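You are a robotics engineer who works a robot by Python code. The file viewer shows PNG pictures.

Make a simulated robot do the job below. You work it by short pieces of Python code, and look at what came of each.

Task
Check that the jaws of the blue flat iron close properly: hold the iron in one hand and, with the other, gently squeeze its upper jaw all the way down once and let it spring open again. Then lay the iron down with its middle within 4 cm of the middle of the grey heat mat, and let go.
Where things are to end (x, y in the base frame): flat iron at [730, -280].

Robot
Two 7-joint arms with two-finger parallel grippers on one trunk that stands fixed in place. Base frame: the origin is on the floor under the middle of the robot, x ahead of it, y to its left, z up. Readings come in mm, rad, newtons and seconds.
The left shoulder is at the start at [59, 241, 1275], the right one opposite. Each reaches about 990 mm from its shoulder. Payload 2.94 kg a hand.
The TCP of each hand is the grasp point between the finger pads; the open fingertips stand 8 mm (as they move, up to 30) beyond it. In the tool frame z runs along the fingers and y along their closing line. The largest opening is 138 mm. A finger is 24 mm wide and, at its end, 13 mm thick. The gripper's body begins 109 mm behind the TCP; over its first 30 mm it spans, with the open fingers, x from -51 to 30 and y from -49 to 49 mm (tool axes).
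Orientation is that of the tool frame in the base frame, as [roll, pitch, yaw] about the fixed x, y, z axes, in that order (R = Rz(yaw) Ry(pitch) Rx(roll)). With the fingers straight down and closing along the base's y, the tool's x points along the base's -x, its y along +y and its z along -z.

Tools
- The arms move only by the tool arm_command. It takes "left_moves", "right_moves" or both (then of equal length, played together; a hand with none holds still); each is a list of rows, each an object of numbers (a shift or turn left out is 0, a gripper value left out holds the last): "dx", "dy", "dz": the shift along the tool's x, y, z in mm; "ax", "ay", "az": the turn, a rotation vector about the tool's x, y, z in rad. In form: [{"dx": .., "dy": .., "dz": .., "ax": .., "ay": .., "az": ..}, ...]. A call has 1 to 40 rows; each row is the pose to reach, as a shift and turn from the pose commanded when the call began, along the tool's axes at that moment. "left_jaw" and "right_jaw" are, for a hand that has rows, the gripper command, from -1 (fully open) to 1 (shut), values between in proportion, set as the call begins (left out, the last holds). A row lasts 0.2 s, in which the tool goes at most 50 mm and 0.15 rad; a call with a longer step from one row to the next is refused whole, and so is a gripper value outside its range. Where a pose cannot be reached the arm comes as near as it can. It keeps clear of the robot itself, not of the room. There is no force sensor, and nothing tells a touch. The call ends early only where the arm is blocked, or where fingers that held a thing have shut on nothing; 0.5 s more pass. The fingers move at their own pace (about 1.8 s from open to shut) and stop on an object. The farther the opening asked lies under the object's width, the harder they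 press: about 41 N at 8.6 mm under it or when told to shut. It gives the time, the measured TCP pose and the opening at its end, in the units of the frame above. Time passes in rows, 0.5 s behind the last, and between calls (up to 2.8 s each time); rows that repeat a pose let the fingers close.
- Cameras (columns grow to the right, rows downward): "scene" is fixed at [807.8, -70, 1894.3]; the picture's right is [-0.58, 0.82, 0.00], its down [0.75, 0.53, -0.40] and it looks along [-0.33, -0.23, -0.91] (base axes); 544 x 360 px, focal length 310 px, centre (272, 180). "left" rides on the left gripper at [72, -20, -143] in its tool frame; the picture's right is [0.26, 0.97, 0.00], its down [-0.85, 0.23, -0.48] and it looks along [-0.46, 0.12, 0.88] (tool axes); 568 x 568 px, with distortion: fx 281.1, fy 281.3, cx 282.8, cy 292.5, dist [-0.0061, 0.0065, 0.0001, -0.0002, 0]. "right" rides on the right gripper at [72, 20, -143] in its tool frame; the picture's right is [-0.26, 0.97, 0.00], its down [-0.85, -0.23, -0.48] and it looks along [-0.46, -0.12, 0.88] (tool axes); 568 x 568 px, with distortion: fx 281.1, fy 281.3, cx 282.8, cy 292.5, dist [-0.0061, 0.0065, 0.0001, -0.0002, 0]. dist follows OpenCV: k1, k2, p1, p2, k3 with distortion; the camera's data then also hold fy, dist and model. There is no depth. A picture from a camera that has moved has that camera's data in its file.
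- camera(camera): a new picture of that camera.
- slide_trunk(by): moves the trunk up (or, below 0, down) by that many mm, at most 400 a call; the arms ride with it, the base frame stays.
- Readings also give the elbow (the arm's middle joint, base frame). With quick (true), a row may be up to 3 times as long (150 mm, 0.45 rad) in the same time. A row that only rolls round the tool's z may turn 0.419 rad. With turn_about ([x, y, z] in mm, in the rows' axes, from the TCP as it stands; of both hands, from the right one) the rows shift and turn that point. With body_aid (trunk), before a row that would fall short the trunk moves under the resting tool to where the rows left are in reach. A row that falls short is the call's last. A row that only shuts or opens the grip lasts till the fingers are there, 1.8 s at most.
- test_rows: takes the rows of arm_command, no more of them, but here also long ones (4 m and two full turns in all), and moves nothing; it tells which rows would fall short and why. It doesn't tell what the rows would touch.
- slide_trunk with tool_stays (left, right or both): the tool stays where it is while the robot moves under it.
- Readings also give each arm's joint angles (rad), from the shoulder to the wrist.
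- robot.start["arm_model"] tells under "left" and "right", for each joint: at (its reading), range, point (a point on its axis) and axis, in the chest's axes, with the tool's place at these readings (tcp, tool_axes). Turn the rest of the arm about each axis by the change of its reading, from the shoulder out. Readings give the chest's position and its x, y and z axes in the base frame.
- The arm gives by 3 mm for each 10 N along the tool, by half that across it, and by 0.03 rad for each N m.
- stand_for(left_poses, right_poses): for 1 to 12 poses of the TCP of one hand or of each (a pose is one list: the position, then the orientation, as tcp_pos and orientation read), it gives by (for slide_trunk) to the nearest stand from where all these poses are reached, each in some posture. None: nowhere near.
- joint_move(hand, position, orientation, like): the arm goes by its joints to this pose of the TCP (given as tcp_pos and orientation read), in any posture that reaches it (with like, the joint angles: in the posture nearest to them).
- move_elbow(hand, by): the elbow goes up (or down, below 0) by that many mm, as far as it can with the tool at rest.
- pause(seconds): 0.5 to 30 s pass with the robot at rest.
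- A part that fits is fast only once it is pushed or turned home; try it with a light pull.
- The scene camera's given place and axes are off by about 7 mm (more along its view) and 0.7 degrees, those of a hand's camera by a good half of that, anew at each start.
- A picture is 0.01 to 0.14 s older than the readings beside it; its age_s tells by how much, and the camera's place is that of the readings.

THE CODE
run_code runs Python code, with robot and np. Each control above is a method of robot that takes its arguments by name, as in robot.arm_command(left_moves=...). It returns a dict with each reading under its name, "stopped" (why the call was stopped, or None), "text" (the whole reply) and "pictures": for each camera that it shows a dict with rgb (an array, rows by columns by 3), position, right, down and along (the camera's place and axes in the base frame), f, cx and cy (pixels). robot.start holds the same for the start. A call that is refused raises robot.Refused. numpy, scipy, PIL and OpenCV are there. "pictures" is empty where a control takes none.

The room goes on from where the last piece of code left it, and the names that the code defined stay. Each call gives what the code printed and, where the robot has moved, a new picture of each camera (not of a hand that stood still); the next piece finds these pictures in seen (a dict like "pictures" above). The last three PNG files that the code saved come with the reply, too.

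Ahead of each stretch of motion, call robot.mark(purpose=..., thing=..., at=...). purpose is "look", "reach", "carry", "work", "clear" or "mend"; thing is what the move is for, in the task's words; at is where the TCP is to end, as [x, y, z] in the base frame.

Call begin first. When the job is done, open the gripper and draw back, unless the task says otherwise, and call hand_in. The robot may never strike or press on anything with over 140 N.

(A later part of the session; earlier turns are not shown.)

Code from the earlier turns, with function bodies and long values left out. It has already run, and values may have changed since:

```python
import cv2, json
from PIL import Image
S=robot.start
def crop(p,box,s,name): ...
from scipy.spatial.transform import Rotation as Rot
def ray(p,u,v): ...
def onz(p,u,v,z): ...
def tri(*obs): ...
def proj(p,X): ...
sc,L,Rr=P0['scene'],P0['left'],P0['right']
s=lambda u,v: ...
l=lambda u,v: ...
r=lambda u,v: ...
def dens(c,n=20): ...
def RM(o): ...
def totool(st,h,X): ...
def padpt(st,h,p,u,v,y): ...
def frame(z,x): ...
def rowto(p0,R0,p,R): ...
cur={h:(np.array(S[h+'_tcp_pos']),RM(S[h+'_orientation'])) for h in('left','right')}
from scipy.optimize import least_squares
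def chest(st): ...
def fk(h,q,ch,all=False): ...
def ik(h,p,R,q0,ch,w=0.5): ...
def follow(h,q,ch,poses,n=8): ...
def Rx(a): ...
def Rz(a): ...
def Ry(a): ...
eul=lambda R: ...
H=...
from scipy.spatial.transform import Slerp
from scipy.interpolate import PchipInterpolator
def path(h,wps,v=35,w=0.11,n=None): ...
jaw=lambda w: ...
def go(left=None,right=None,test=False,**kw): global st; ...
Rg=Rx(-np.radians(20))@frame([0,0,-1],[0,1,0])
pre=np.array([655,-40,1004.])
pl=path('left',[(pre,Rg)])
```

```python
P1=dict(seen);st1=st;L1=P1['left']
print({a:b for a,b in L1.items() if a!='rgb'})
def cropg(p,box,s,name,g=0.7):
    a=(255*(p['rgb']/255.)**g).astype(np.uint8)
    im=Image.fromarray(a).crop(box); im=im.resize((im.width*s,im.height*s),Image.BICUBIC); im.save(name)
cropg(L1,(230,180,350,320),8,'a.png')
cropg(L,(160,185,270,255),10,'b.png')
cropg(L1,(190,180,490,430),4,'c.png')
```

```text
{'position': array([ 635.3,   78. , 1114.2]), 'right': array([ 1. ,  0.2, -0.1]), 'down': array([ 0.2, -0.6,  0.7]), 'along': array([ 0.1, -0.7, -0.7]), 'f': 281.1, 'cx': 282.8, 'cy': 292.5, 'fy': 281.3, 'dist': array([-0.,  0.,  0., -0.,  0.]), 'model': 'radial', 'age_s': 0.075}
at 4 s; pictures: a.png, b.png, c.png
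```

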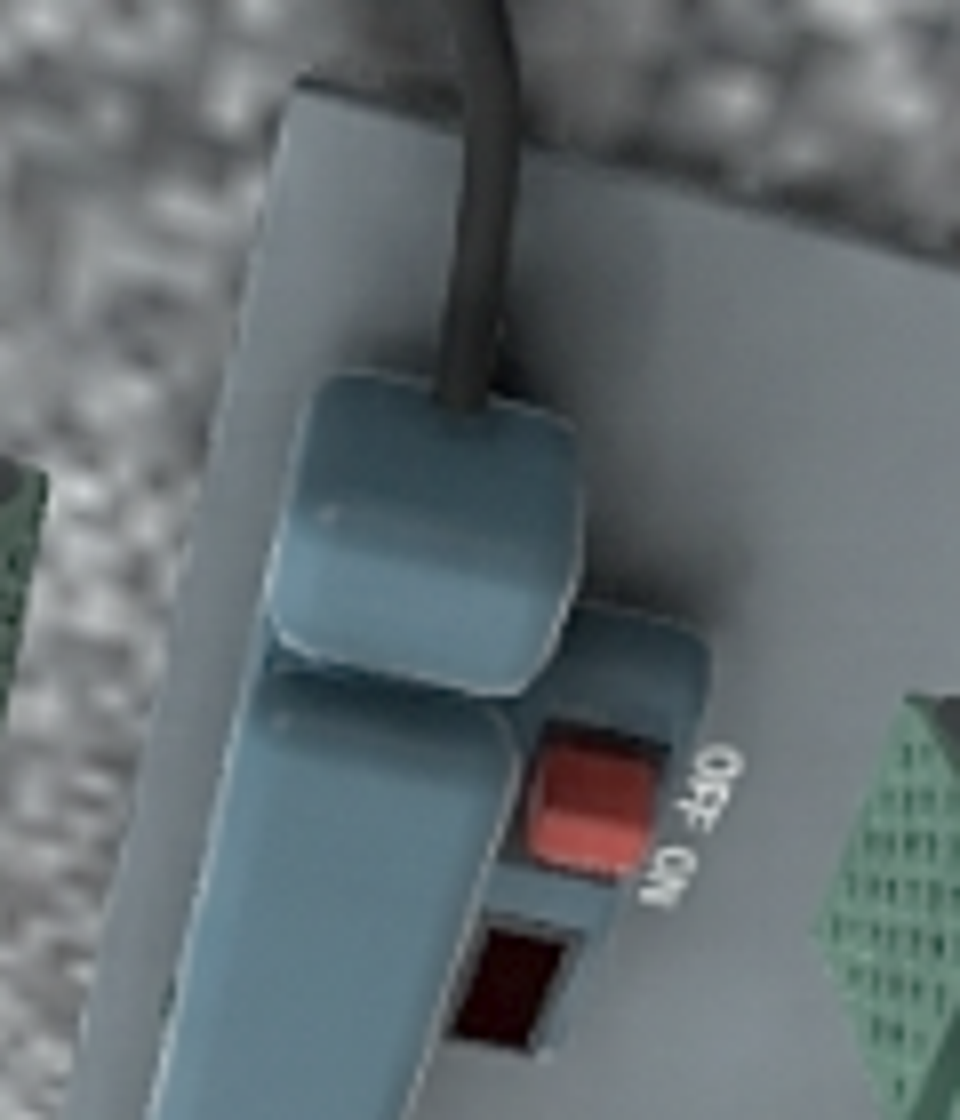

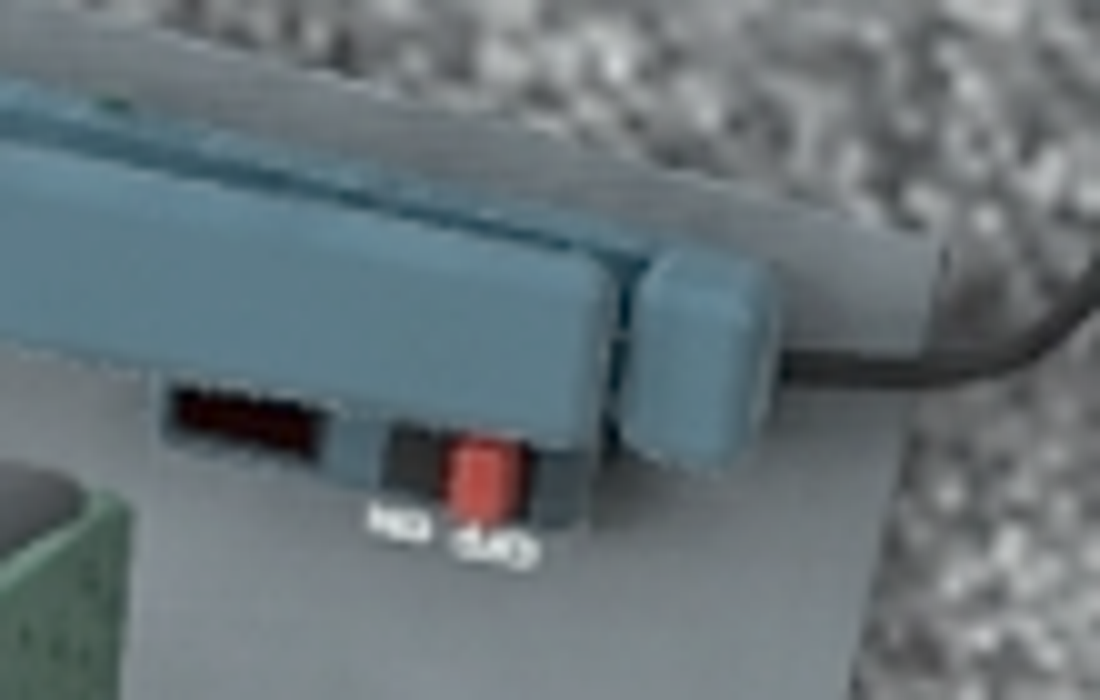

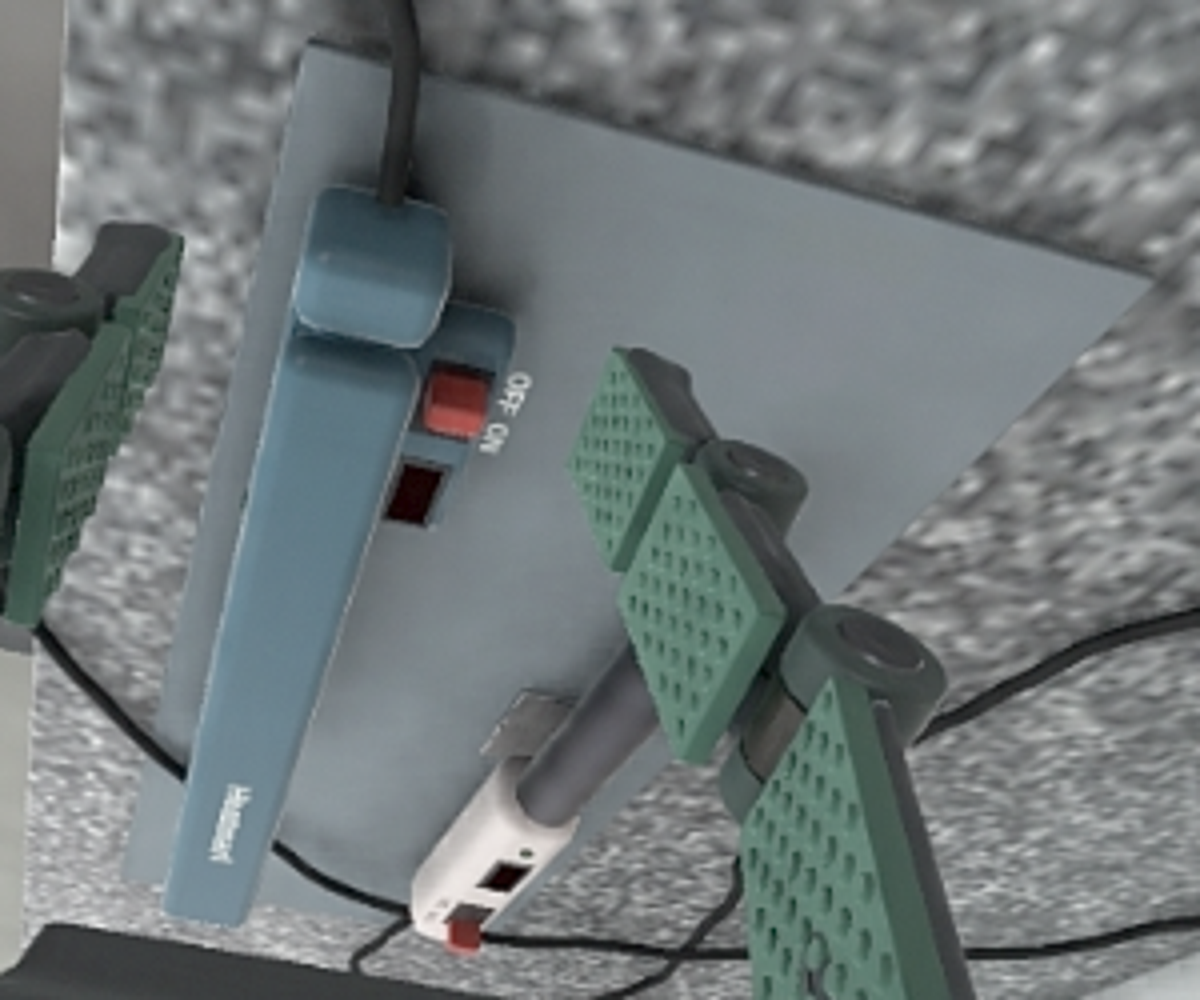

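```python
px=lambda x0,y0,k:(lambda u,v:(x0+u/k-.5,y0+v/k-.5))
s_=px(140,170,5);l_=px(0,100,4);r_=px(320,290,5);la=px(230,180,8);lb=px(160,185,10);lc=px(190,180,4)
views={'s':(sc,'scene',None),'l0':(L,'left',S),'r0':(Rr,'right',S),'l1':(L1,'left',st1)}
obs={
'm_nr':{'s':s_(290,100),'r0':r_(270,294),'l1':lc(122,877)},
'm_fr':{'s':s_(85,333),'r0':r_(311,601)},
'm_fl':{'s':s_(678,796),'l0':l_(935,812),'l1':lc(1152,281)},
'm_nl':{'s':s_(864,514),'l0':lb(945,241),'l1':la(294,92)},
'sw':{'s':s_(728,509),'l0':lb(478,484),'l1':la(588,838)},
'csw':{'s':s_(255,358),'l0':l_(93,585),'r0':r_(606,570),'l1':lc(463,943)},
'logo':{'s':s_(540,315),'l0':l_(388,397),'l1':lc(229,825)},
'disp':{'s':s_(669,473),'l0':lb(247,418),'l1':la(510,991)},
'dispc':{'l0':lb(315,460),'l1':la(571,939)},
'off':{'l0':lb(495,546),'l1':la(708,787)},
'on':{'l0':lb(400,524),'l1':la(669,878)},
'cdisp':{'s':s_(321,409),'l0':l_(248,606),'r0':r_(720,524),'l1':lc(504,876)},
'cled':{'s':s_(354,433),'l0':l_(311,621),'r0':r_(783,514),'l1':lc(526,853)},
'cord':{'s':s_(817,520),'l0':lb(778,366),'l1':la(461,400)},
}
p5=px(360,270,5);c5=px(0,200,5)
# pad corners: view, side, width, name of (x,z) corner, pixel
pads=[('l0',1,137.9,'a0',p5(198,108)),('l0',1,137.9,'b0',p5(323,258)),('l0',1,137.9,'c0',p5(222,425)),('l0',1,137.9,'d0',p5(118,258)),('l0',1,137.9,'e0',p5(560,550)),
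('l0',-1,137.9,'a0',c5(865,175)),('l0',-1,137.9,'b0',c5(727,272)),('l0',-1,137.9,'c0',c5(727,485)),('l0',-1,137.9,'e0',c5(465,495)),
('l1',1,71.7,'a1',lc(613,348)),('l1',1,71.7,'d1',lc(566,466)),('l1',1,71.7,'b1',lc(671,441)),('l1',1,71.7,'c1',lc(612,570)),('l1',1,71.7,'e1',lc(765,615)),
('l1',-1,71.7,'a1',lc(184,237)),('l1',-1,71.7,'b1',lc(137,306)),('l1',-1,71.7,'e1',lc(57,455))]
def corr(p,c):
    A=np.stack([p['right'],p['down'],p['along']],1);B=A@Rot.from_rotvec(c[3:]).as_matrix()
    q=dict(p);q.update(position=np.array(p['position'])+A@c[:3],right=B[:,0],down=B[:,1],along=B[:,2]);return q
def BA():
    names=list(obs);pn=sorted({p[3] for p in pads});cams=['scene','left','right']
    X0=[tri(*[(views[v][0],*uv) for v,uv in obs[n].items()])[0] for n in names]
    def un(x): return {c:x[6*i:6*i+6] for i,c in enumerate(cams)},dict(zip(names,x[18:18+3*len(names)].reshape(-1,3))),dict(zip(pn,x[18+3*len(names):].reshape(-1,2)))
    def f(x):
        C,X,Q=un(x);r=[]
        for c in cams: r+=list(C[c]/np.array([5,5,8,.009,.009,.009] if c=='scene' else [2.8,2.8,4,.005,.005,.005]))
        V={v:corr(p,C[c]) for v,(p,c,_) in views.items()}
        for n in names:
            for v,uv in obs[n].items(): r+=list((proj(V[v],X[n])[0]-uv)/0.7)
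        for v,sg,w,n,uv in pads:
            _,h,s0=views[v];Pw=np.array(s0[h+'_tcp_pos'])+RM(s0[h+'_orientation'])@[Q[n][0],sg*w/2,Q[n][1]]
            r+=list((proj(V[v],Pw)[0]-uv)/1.2)
        for n in pn: r.append((Q[n][0]-(-11.3 if n[0] in'cd' else 11.3))/0.7)
        zs=[X[k][2] for k in('m_nr','m_fr','m_fl','m_nl')];r+=list((zs-np.mean(zs))/0.3)
        r+=list((np.mean([X[k][:2] for k in('m_nr','m_fr','m_fl','m_nl')],0)-[730,-280])/2)
        return np.array(r)
    o=least_squares(f,np.r_[np.zeros(18),np.ravel(X0),np.zeros(2*len(pn))],x_scale='jac',loss='soft_l1')
    print('rms',np.sqrt(np.mean(o.fun**2)));return un(o.x)
C,X,Q=BA()
for c in C: print(c,C[c][:3],np.degrees(C[c][3:]).round(2).tolist())
for n in X: print(n,X[n])
print(Q)
```

```text
rms 0.901417247908969
scene [  1.1  -0.  -10.1] [0.04, -0.21, -0.26]
left [-1.9  2.6 -2. ] [0.35, 0.23, 0.24]
right [ 0.8 -1.8  3.6] [0.3, -0.02, -0.16]
m_nr [ 631.4 -518.3  901.4]
m_fr [ 831.1 -519.9  901.4]
m_fl [830.  -41.9 901.5]
m_nl [631.4 -41.9 901.5]
sw [ 684.8 -108.5  931. ]
csw [ 781.5 -401.7  947.5]
logo [ 661.8 -266.4  971.3]
disp [ 686.7 -150.7  920.8]
dispc [ 691.5 -138.2  920.3]
off [ 698.9 -105.7  920.4]
on [ 699.6 -122.5  920.6]
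cdisp [ 780.9 -348.2  936.6]
cled [ 780.7 -321.9  937.2]
cord [655.9 -63.2 916.5]
{'a0': array([10.4,  4.4]), 'a1': array([11.9, 26.4]), 'b0': array([ 11.2, -29.5]), 'b1': array([ 14.5, -12.2]), 'c0': array([-11.5, -28.9]), 'c1': array([-10.8,  -7.5]), 'd0': array([-11.8,   3.6]), 'd1': array([-11. ,  25.1]), 'e0': array([ 11.1, -69.4]), 'e1': array([ 15.6, -53.1])}
at 4 s; pictures: none, as the robot has not moved
```

```python
cL0,cL1,cS,cR0=corr(L,C['left']),corr(L1,C['left']),corr(sc,C['scene']),corr(Rr,C['right'])
print('block top mid',tri((cL0,*lb(680,375)),(cL1,*la(418,612))))
print('upper jaw rear top mid',tri((cL0,*lb(578,355)),(cL1,*la(378,760))))
print('upper tip mid',tri((cL0,*l_(183,355)),(cL1,*lc(203,918))))
print('panel rear corner',tri((cL0,*lb(582,528)),(cL1,*la(697,715))))
print('lower tip',tri((cL0,*l_(280,305)),(cR0,*r_(742,272))))
print('upper tip R',tri((cL0,*l_(180,352)),(cR0,*r_(828,382))))
def boxe(O,R,lo,hi):
    c=np.array([[x,y,z] for x in(lo[0],hi[0]) for y in(lo[1],hi[1]) for z in(lo[2],hi[2])])@R.T+O
    return [(c[i],c[j]) for i in range(8) for j in range(i) if bin(i^j).count('1')==1]
def overlay(p,box,k,edges,name,g=0.7):
    a=(255*(p['rgb']/255.)**g).astype(np.uint8)
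    im=Image.fromarray(a).crop(box);im=np.array(im.resize((im.width*k,im.height*k),Image.BICUBIC))
    for E,col in edges:
        for A,B in E:
            u=(proj(p,np.array([A,B]))+.5-box[:2])*k
            cv2.line(im,tuple(int(x) for x in u[0]),tuple(int(x) for x in u[1]),col,1,cv2.LINE_AA)
    Image.fromarray(im).save(name)
# iron frame: origin rear bottom centre, tip toward -y
def iron(O,R,ang=11):
    Hh=O+R@[0,-28,24];Ru=R@Rx(-np.radians(ang))
    return [(boxe(O,R,(-17,-24,0),(17,0,36)),(255,255,0)),(boxe(O,R,(-16,-278,0),(16,-24,15)),(0,255,0)),(boxe(Hh,Ru,(-16,-250,-5),(16,0,10)),(255,0,0)),(boxe(O,R,(16,-103,0),(36,-28,18)),(255,0,255))]
O0=np.array([655.8,-63.2,901.5]);R0=Rz(np.radians(1.7))
E=iron(O0,R0)
overlay(cL1,(200,190,350,430),5,E,'a.png');overlay(cL0,(30,150,260,260),6,E,'b.png');overlay(cR0,(440,320,510,390),10,E,'c.png')
```

```text
block top mid (array([656.5, -77.5, 935.1]), array([0.1, 0.1]))
upper jaw rear top mid (array([656.2, -93.5, 941.6]), array([0.4, 0.4]))
upper tip mid (array([ 663.8, -332.3,  978.1]), array([0.2, 0.2]))
panel rear corner (array([691.5, -90.8, 924.6]), array([0.8, 0.8]))
lower tip (array([ 652.9, -334.5,  920.9]), array([0.3, 0.3]))
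upper tip R (array([ 662.8, -333.8,  976. ]), array([1.2, 1.2]))
at 4 s; pictures: a.png, b.png, c.png
```

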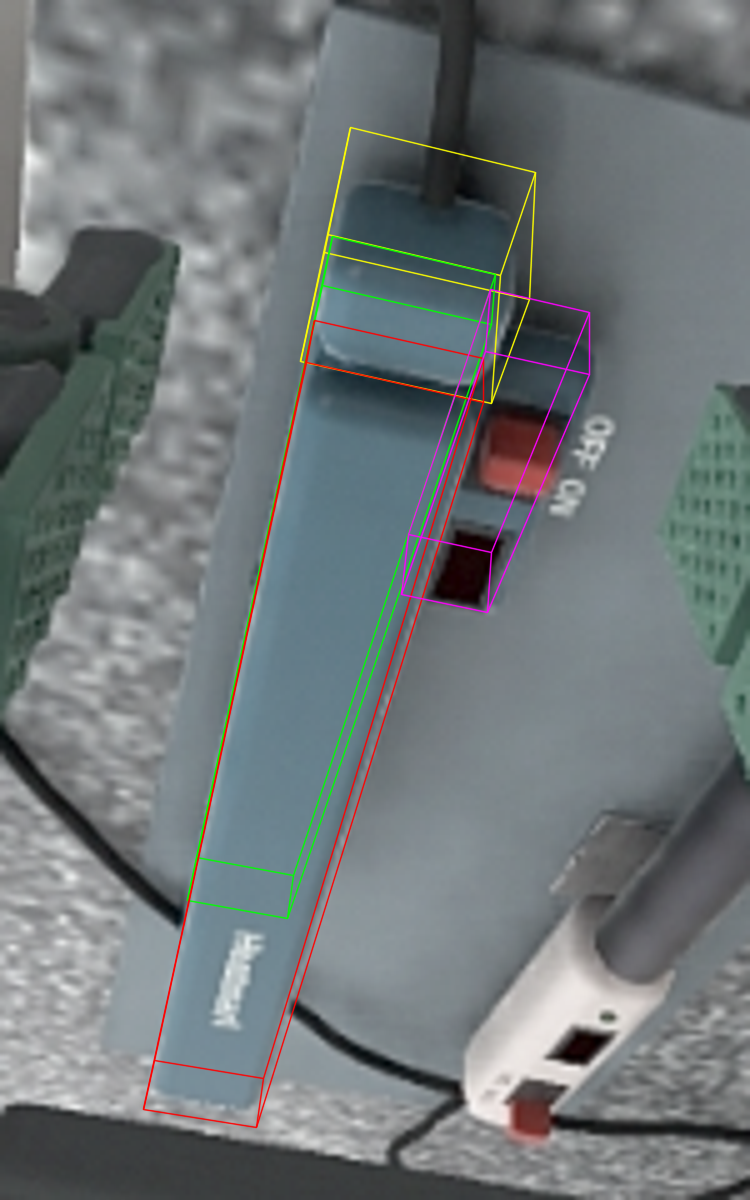

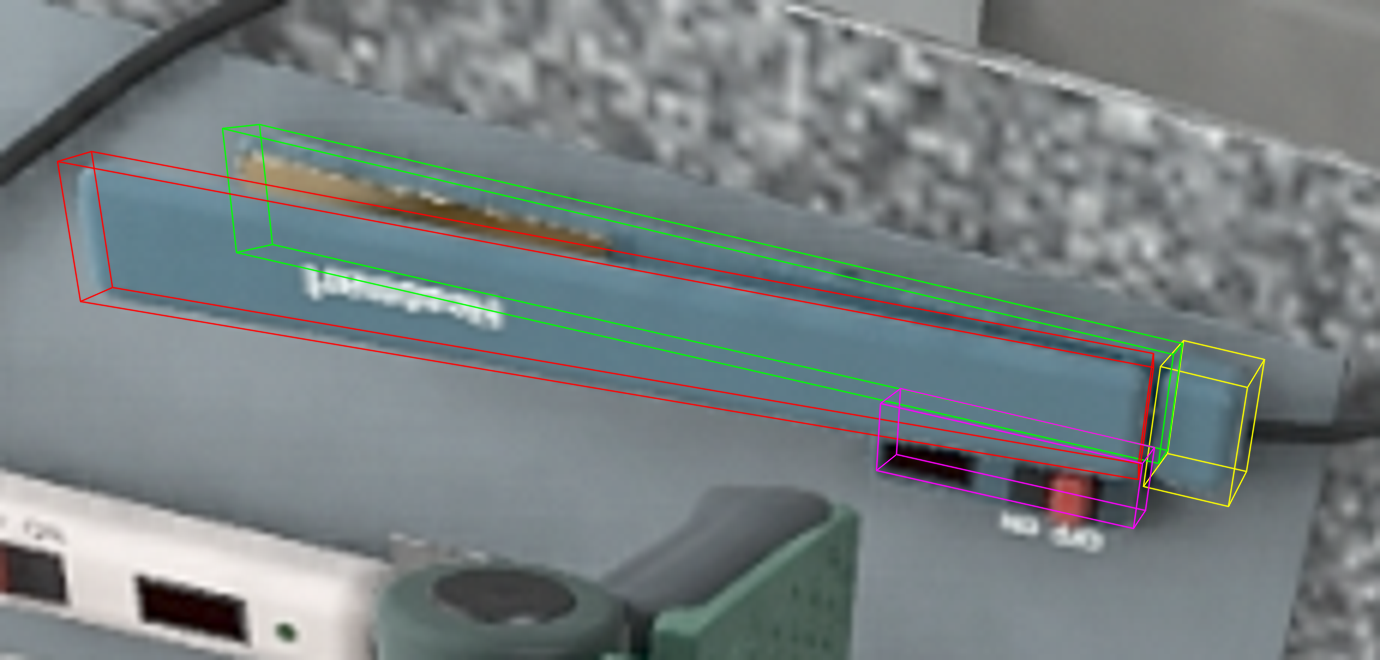

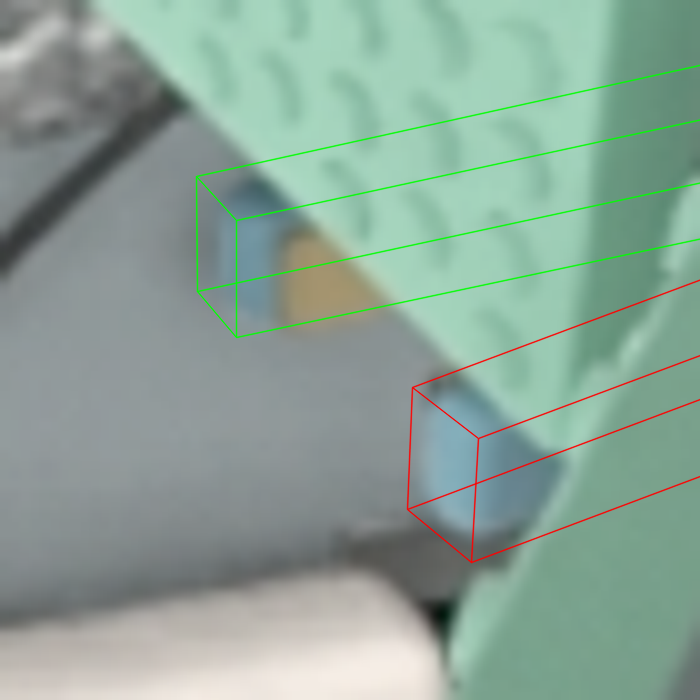

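```python
Rg=Rz(np.radians(1.7))@Rx(-np.radians(19))@frame([0,0,-1],[0,1,0])
G=np.array([656.0,-66.2,937.0])
pl=path('left',[(G,Rg)],v=18)
go(left=pl,left_jaw=jaw(50))
```

```text
left cmd [656.  -66.2 937. ] meas [657.1, -68.8, 938.1] rot err [-0.001, 0.001, -0.001] w 50.0 [1.363, 0.461, -1.182, 1.37, 1.506, -1.271, -0.415]
t 6.0 stopped None
at 6 s; pictures: scene, left
```

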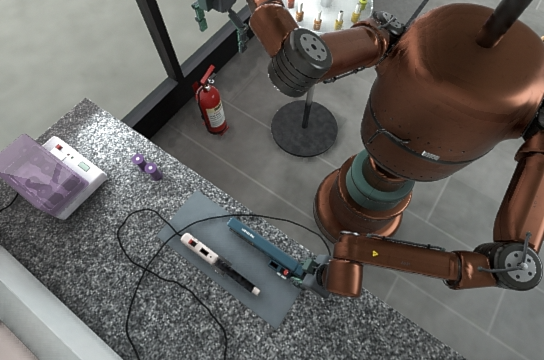

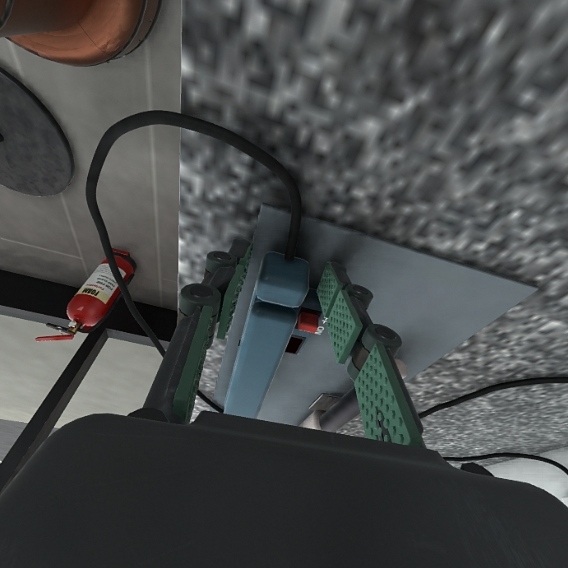

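```python
P2=dict(seen);st2=st;cL2=corr(P2['left'],C['left'])
def iron(O,R,ang=10):
    Hh=O+R@[0,-26,26];Ru=R@Rx(-np.radians(ang))
    return [(boxe(O,R,(-16,-22,0),(16,0,34)),(255,255,0)),(boxe(O,R,(-15,-272,0),(15,-22,16)),(0,255,0)),(boxe(Hh,Ru,(-14.5,-246,-5),(14.5,0,10)),(255,0,0)),(boxe(O,R,(16,-101,0),(36,-26,18)),(255,0,255))]
O0=np.array([655.8,-65,902.])
cropg(cL2,(200,210,400,400),6,'a.png');overlay(cL2,(200,210,400,400),6,iron(O0,R0),'b.png')
```

```text
at 6 s; pictures: a.png, b.png
```

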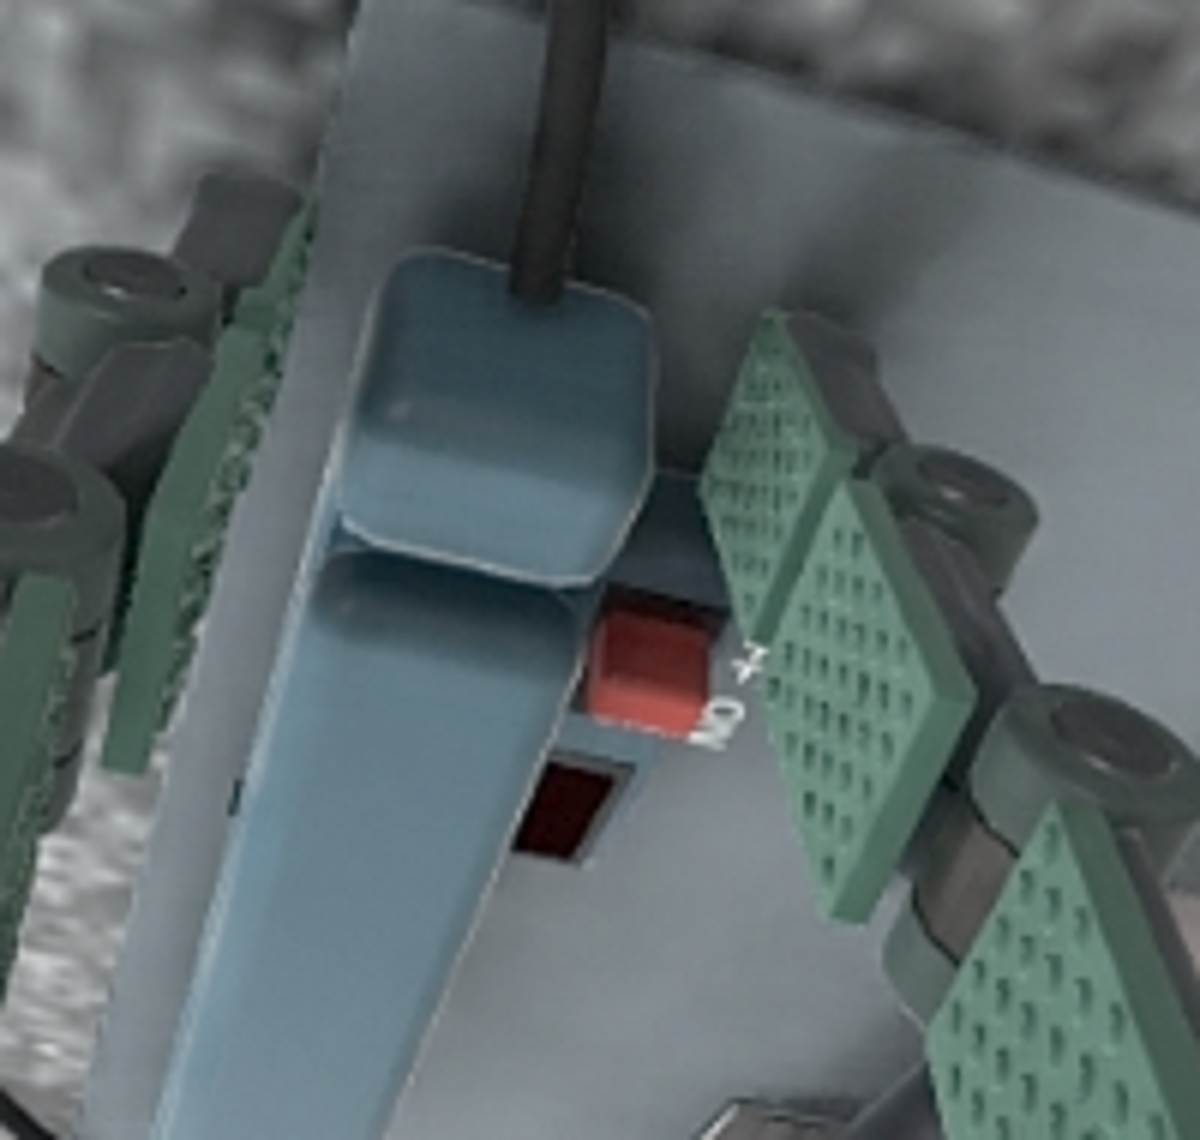

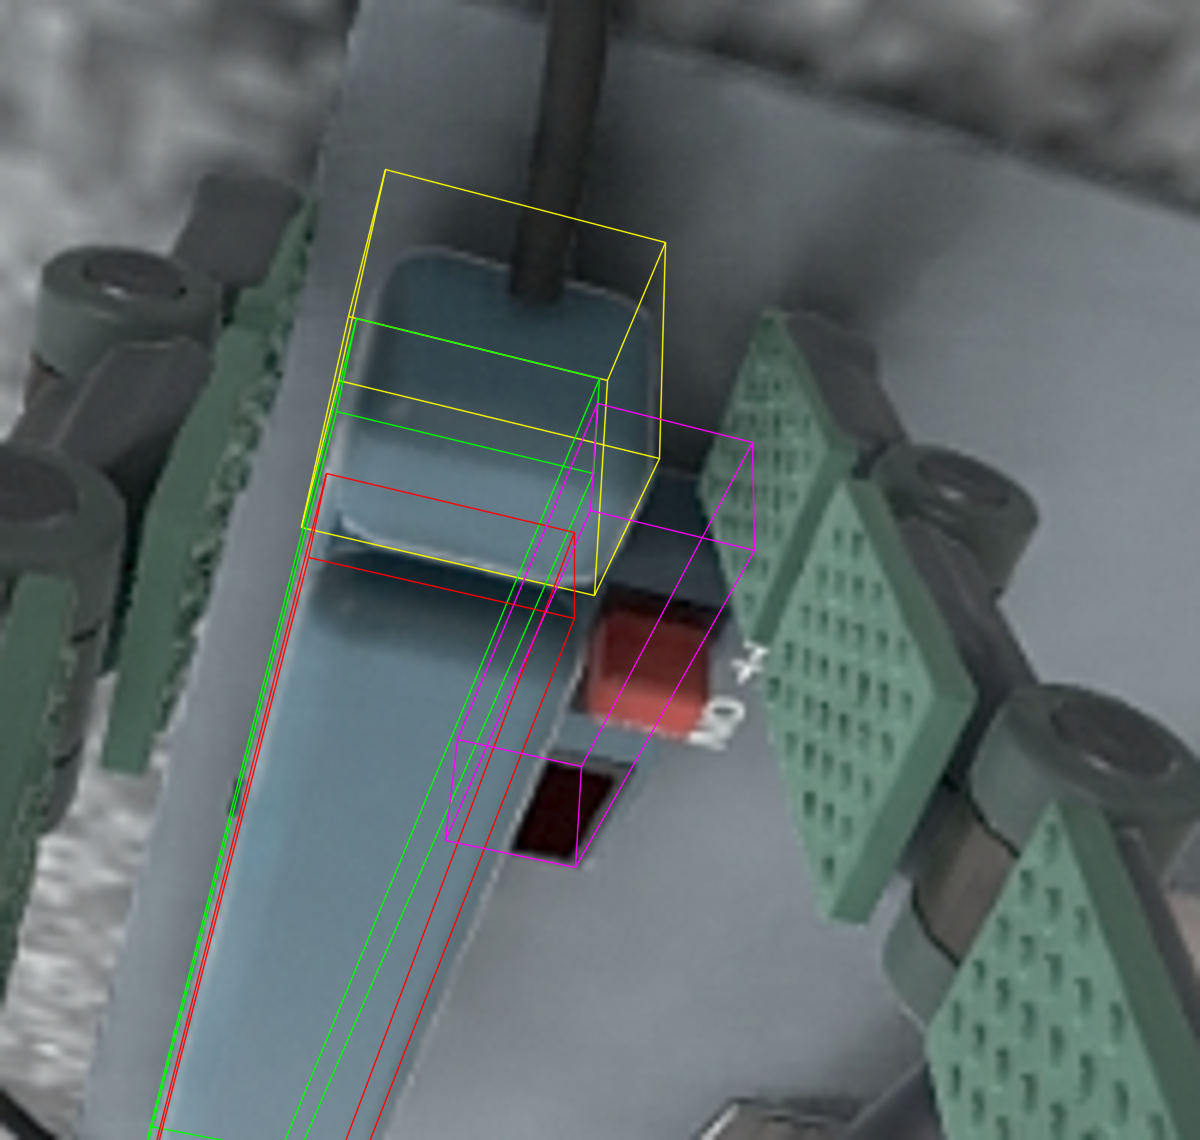

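```python
l2=px(200,210,6)
for n,uv in(('disp',l2(566,812)),('dispc',l2(619,770)),('on',l2(717,725)),('sw',l2(642,716)),('m_fl',(539,288)),('m_nl',(260,205.5)),('cord',l2(536,290))):
    print(n,proj(cL2,X[n])[0],np.array(uv),onz(cL2,*uv,X[n][2])-X[n])
for q in((768,314),(698,493),(752,640),(826,447)):
    t=padpt(st2,'left',cL2,*l2(*q),25);print(t,np.array(st2['left_tcp_pos'])+RM(st2['left_orientation'])@t)
print(st2['chest position'],st1['chest position'])
```

```text
disp [291.4 344.7] [293.8 344.8] [1.9 0.6 0. ]
dispc [301.5 337.7] [302.7 337.8] [0.9 0.2 0. ]
on [317.8 329.7] [319.  330.3] [ 1.2 -0.4  0. ]
sw [305.6 326.2] [306.5 328.8] [ 1.7 -2.8  0. ]
m_fl [536.2 286.7] [539 288] [ 2.6 -0.3  0. ]
m_nl [259.2 202.2] [260.  205.5] [ 0.9 -2.   0. ]
cord [286.6 255.9] [288.8 257.8] [ 1.7 -1.   0. ]
[15.1 25.  18.9] [681.8 -60.  915.2]
[-7.7 25.  20.4] [682.5 -82.1 921.3]
[ -4.   25.  -15.3] [682.1 -66.8 953.8]
[ 16.1  25.  -14.3] [681.5 -48.2 946.3]
[17.6, -0.6, 1250.4] [16.6, 0.4, 1252.7]
at 6 s; pictures: none, as the robot has not moved
```

```python
go(left=[cur['left']],left_jaw=1)
st3=st
```

```text
left cmd [656.  -66.2 937. ] meas [656.9, -68.9, 937.7] rot err [0.002, 0.001, -0.005] w 32.1 [1.361, 0.461, -1.183, 1.374, 1.503, -1.269, -0.414]
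t 7.0 stopped None
at 7 s; pictures: scene, left
```

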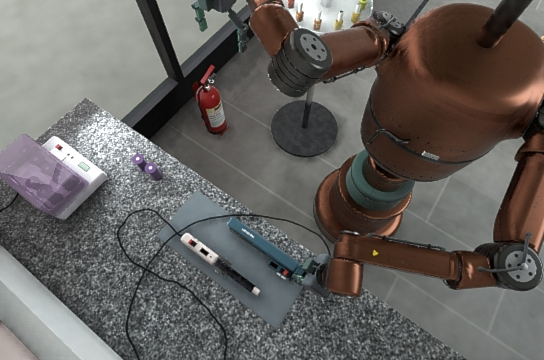

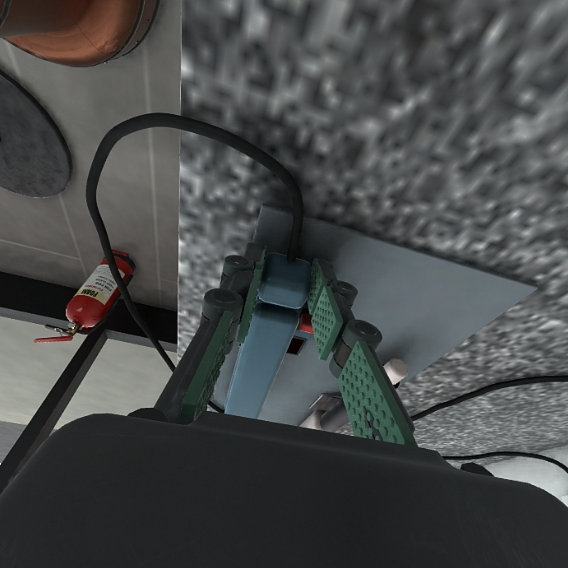

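```python
P3=dict(seen)
H=np.array([680,-100,1010.])
robot.mark(purpose='carry',thing='blue flat iron',at=H.tolist())
go(left=path('left',[(G+[3,-3,32],Rx(-np.radians(3))@Rg)],v=10))
st4=st
P4={'left':robot.camera(camera='left')['pictures']['left']}
a=np.hstack([P3['left']['rgb'][230:430,200:360],P4['left']['rgb'][230:430,200:360]])
Image.fromarray((255*(a/255.)**.7).astype(np.uint8)).resize((1280,800),Image.BICUBIC).save('a.png')
```

```text
left cmd [659.  -69.2 969. ] meas [659.9, -69.8, 970.3] rot err [-0.001, -0.002, -0.003] w 32.1 [1.375, 0.487, -1.133, 1.395, 1.536, -1.278, -0.421]
t 8.6 stopped None
at 9 s; pictures: scene, left, a.png
```

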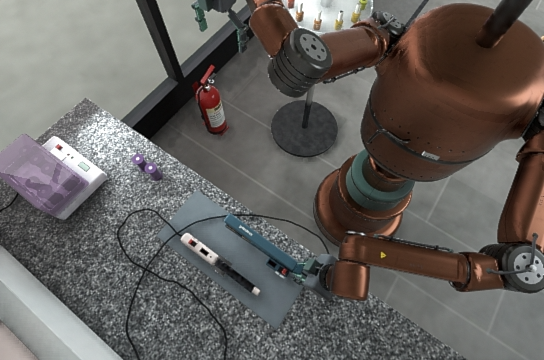

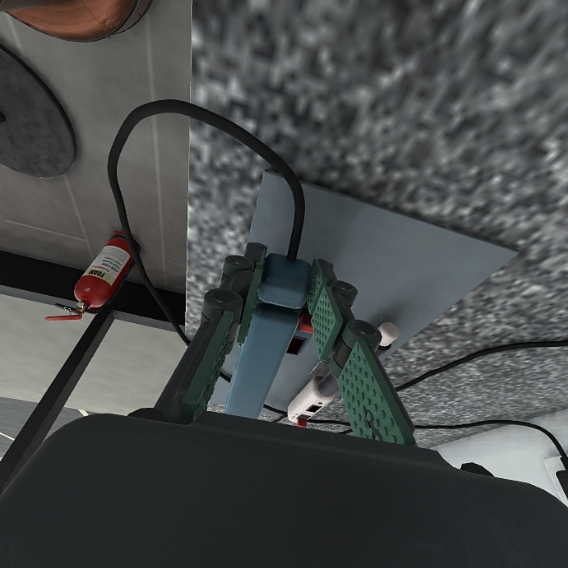

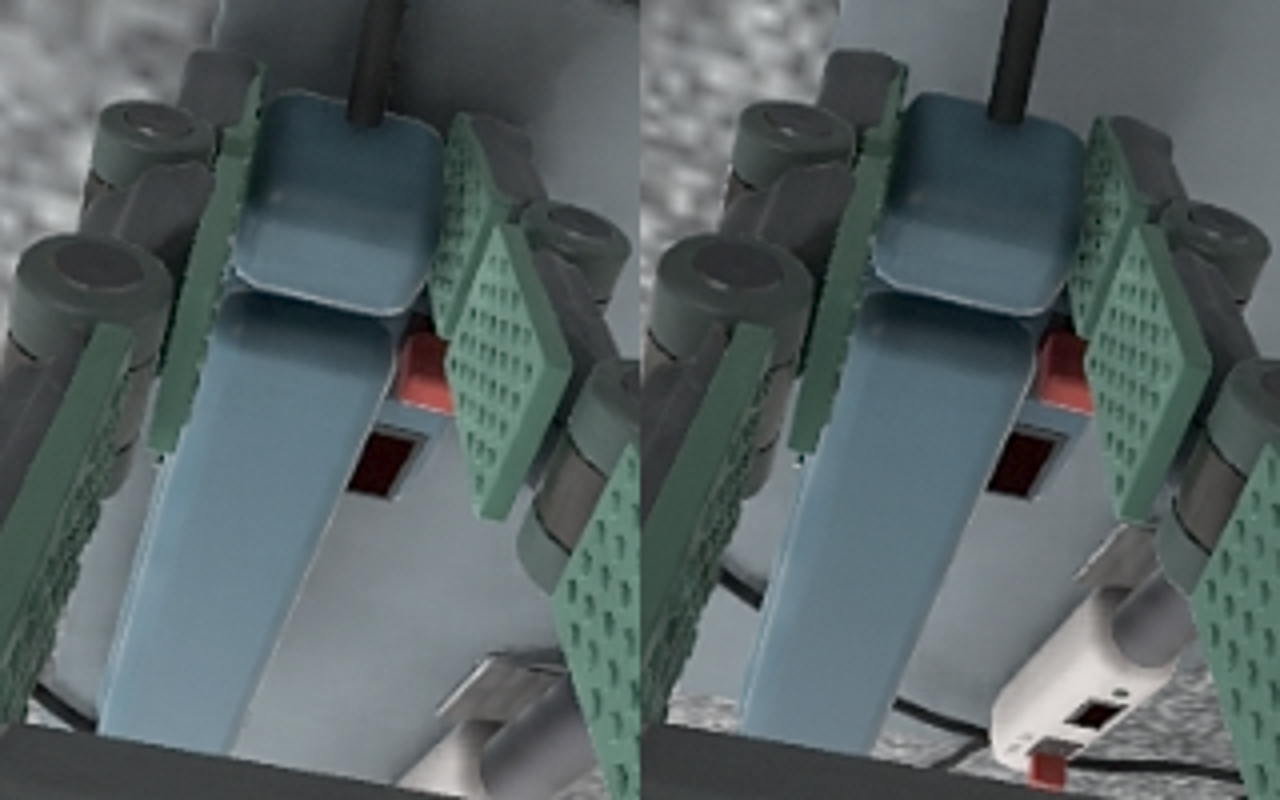

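```python
Rl=RM(st3['left_orientation']);Ot=totool(st3,'left',[656.6,-65.5,902.]);Rt=Rl.T@R0
def ironpose(s0):
    R=RM(s0['left_orientation']);return np.array(s0['left_tcp_pos'])+R@Ot,R@Rt
RH=Rx(-np.radians(35))@Rt.T
OI,RI=H+RH@Ot,RH@Rt
RS=RI@Rz(-np.radians(42))@frame([0,1,0],[-1,0,0])
pS=OI+RI@[0,-245,42]-10*RS[:,2]
preS=pS-90*RS[:,2]
print(OI,pS,preS)
pr=path('right',[(preS,RS)]);n=len(pr)
pl=path('left',[(H,RH)],n=n-3);pl+= [pl[-1]]*3
print(n)
t1=go(left=pl,right=pr,test=True)
t2=go(right=[(preS,RS),(pS,RS),(pS-30*RI[:,2],RS)],test=True)
if 'every row' in t1 and 'every row' in t2:
    robot.mark(purpose='reach',thing='upper jaw of the blue flat iron',at=pS.tolist())
    go(left=pl,right=pr,right_jaw=jaw(100))
```

```text
[ 679.8 -117.7  978.8] [ 673.1 -300.4 1158. ] [ 612.9 -355.2 1196.4]
16
every row is in reach
every row is in reach
left cmd [ 680. -100. 1010.] meas [681.3, -100.7, 1010.9] rot err [0.003, 0.001, -0.002] w 32.1 [1.169, 0.503, -0.846, 1.344, 1.759, -1.047, -0.775]
right cmd [ 612.9 -355.2 1196.4] meas [612.1, -356.4, 1195.5] rot err [0.002, 0.003, -0.001] w 99.8 [2.278, 0.374, 2.461, 2.093, 1.881, 1.733, 1.723]
t 12.4 stopped None
at 12 s; pictures: scene, right, left
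```

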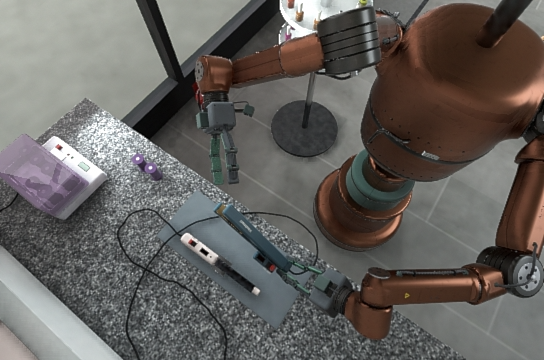

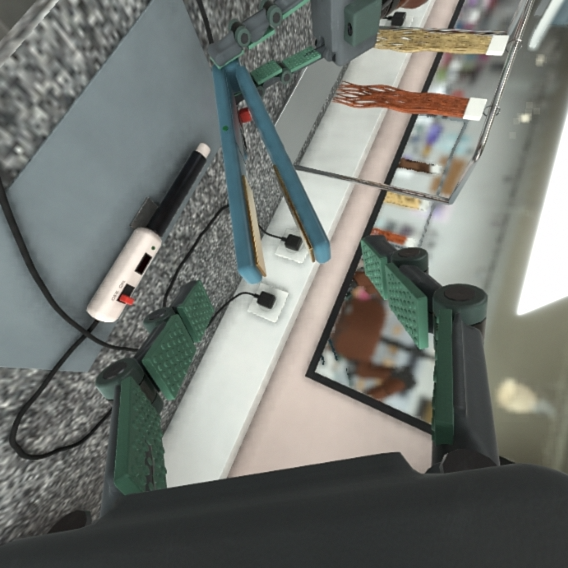

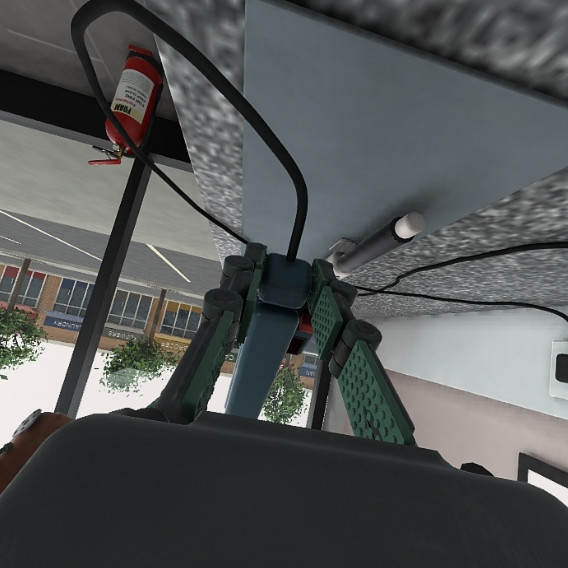

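```python
P5=dict(seen);st5=st;cR5=corr(P5['right'],C['right']);OI,RI=ironpose(st5)
def padsE(s0,h,zt):
    R=RM(s0[h+'_orientation']);p=np.array(s0[h+'_tcp_pos']);w=s0[h+'_width']/2
    return [(boxe(p,R,(-12,sg*w,zt-36),(12,sg*w,zt)),(0,255,255)) for sg in(1,-1)]
overlay(cR5,(150,40,440,370),4,iron(OI,RI)+padsE(st5,'right',22),'a.png',.9)
cropg(cR5,(210,150,350,300),8,'b.png',.9)
cropg(cR5,(120,220,460,420),4,'c.png',.7)
```

```text
at 12 s; pictures: a.png, b.png, c.png
```

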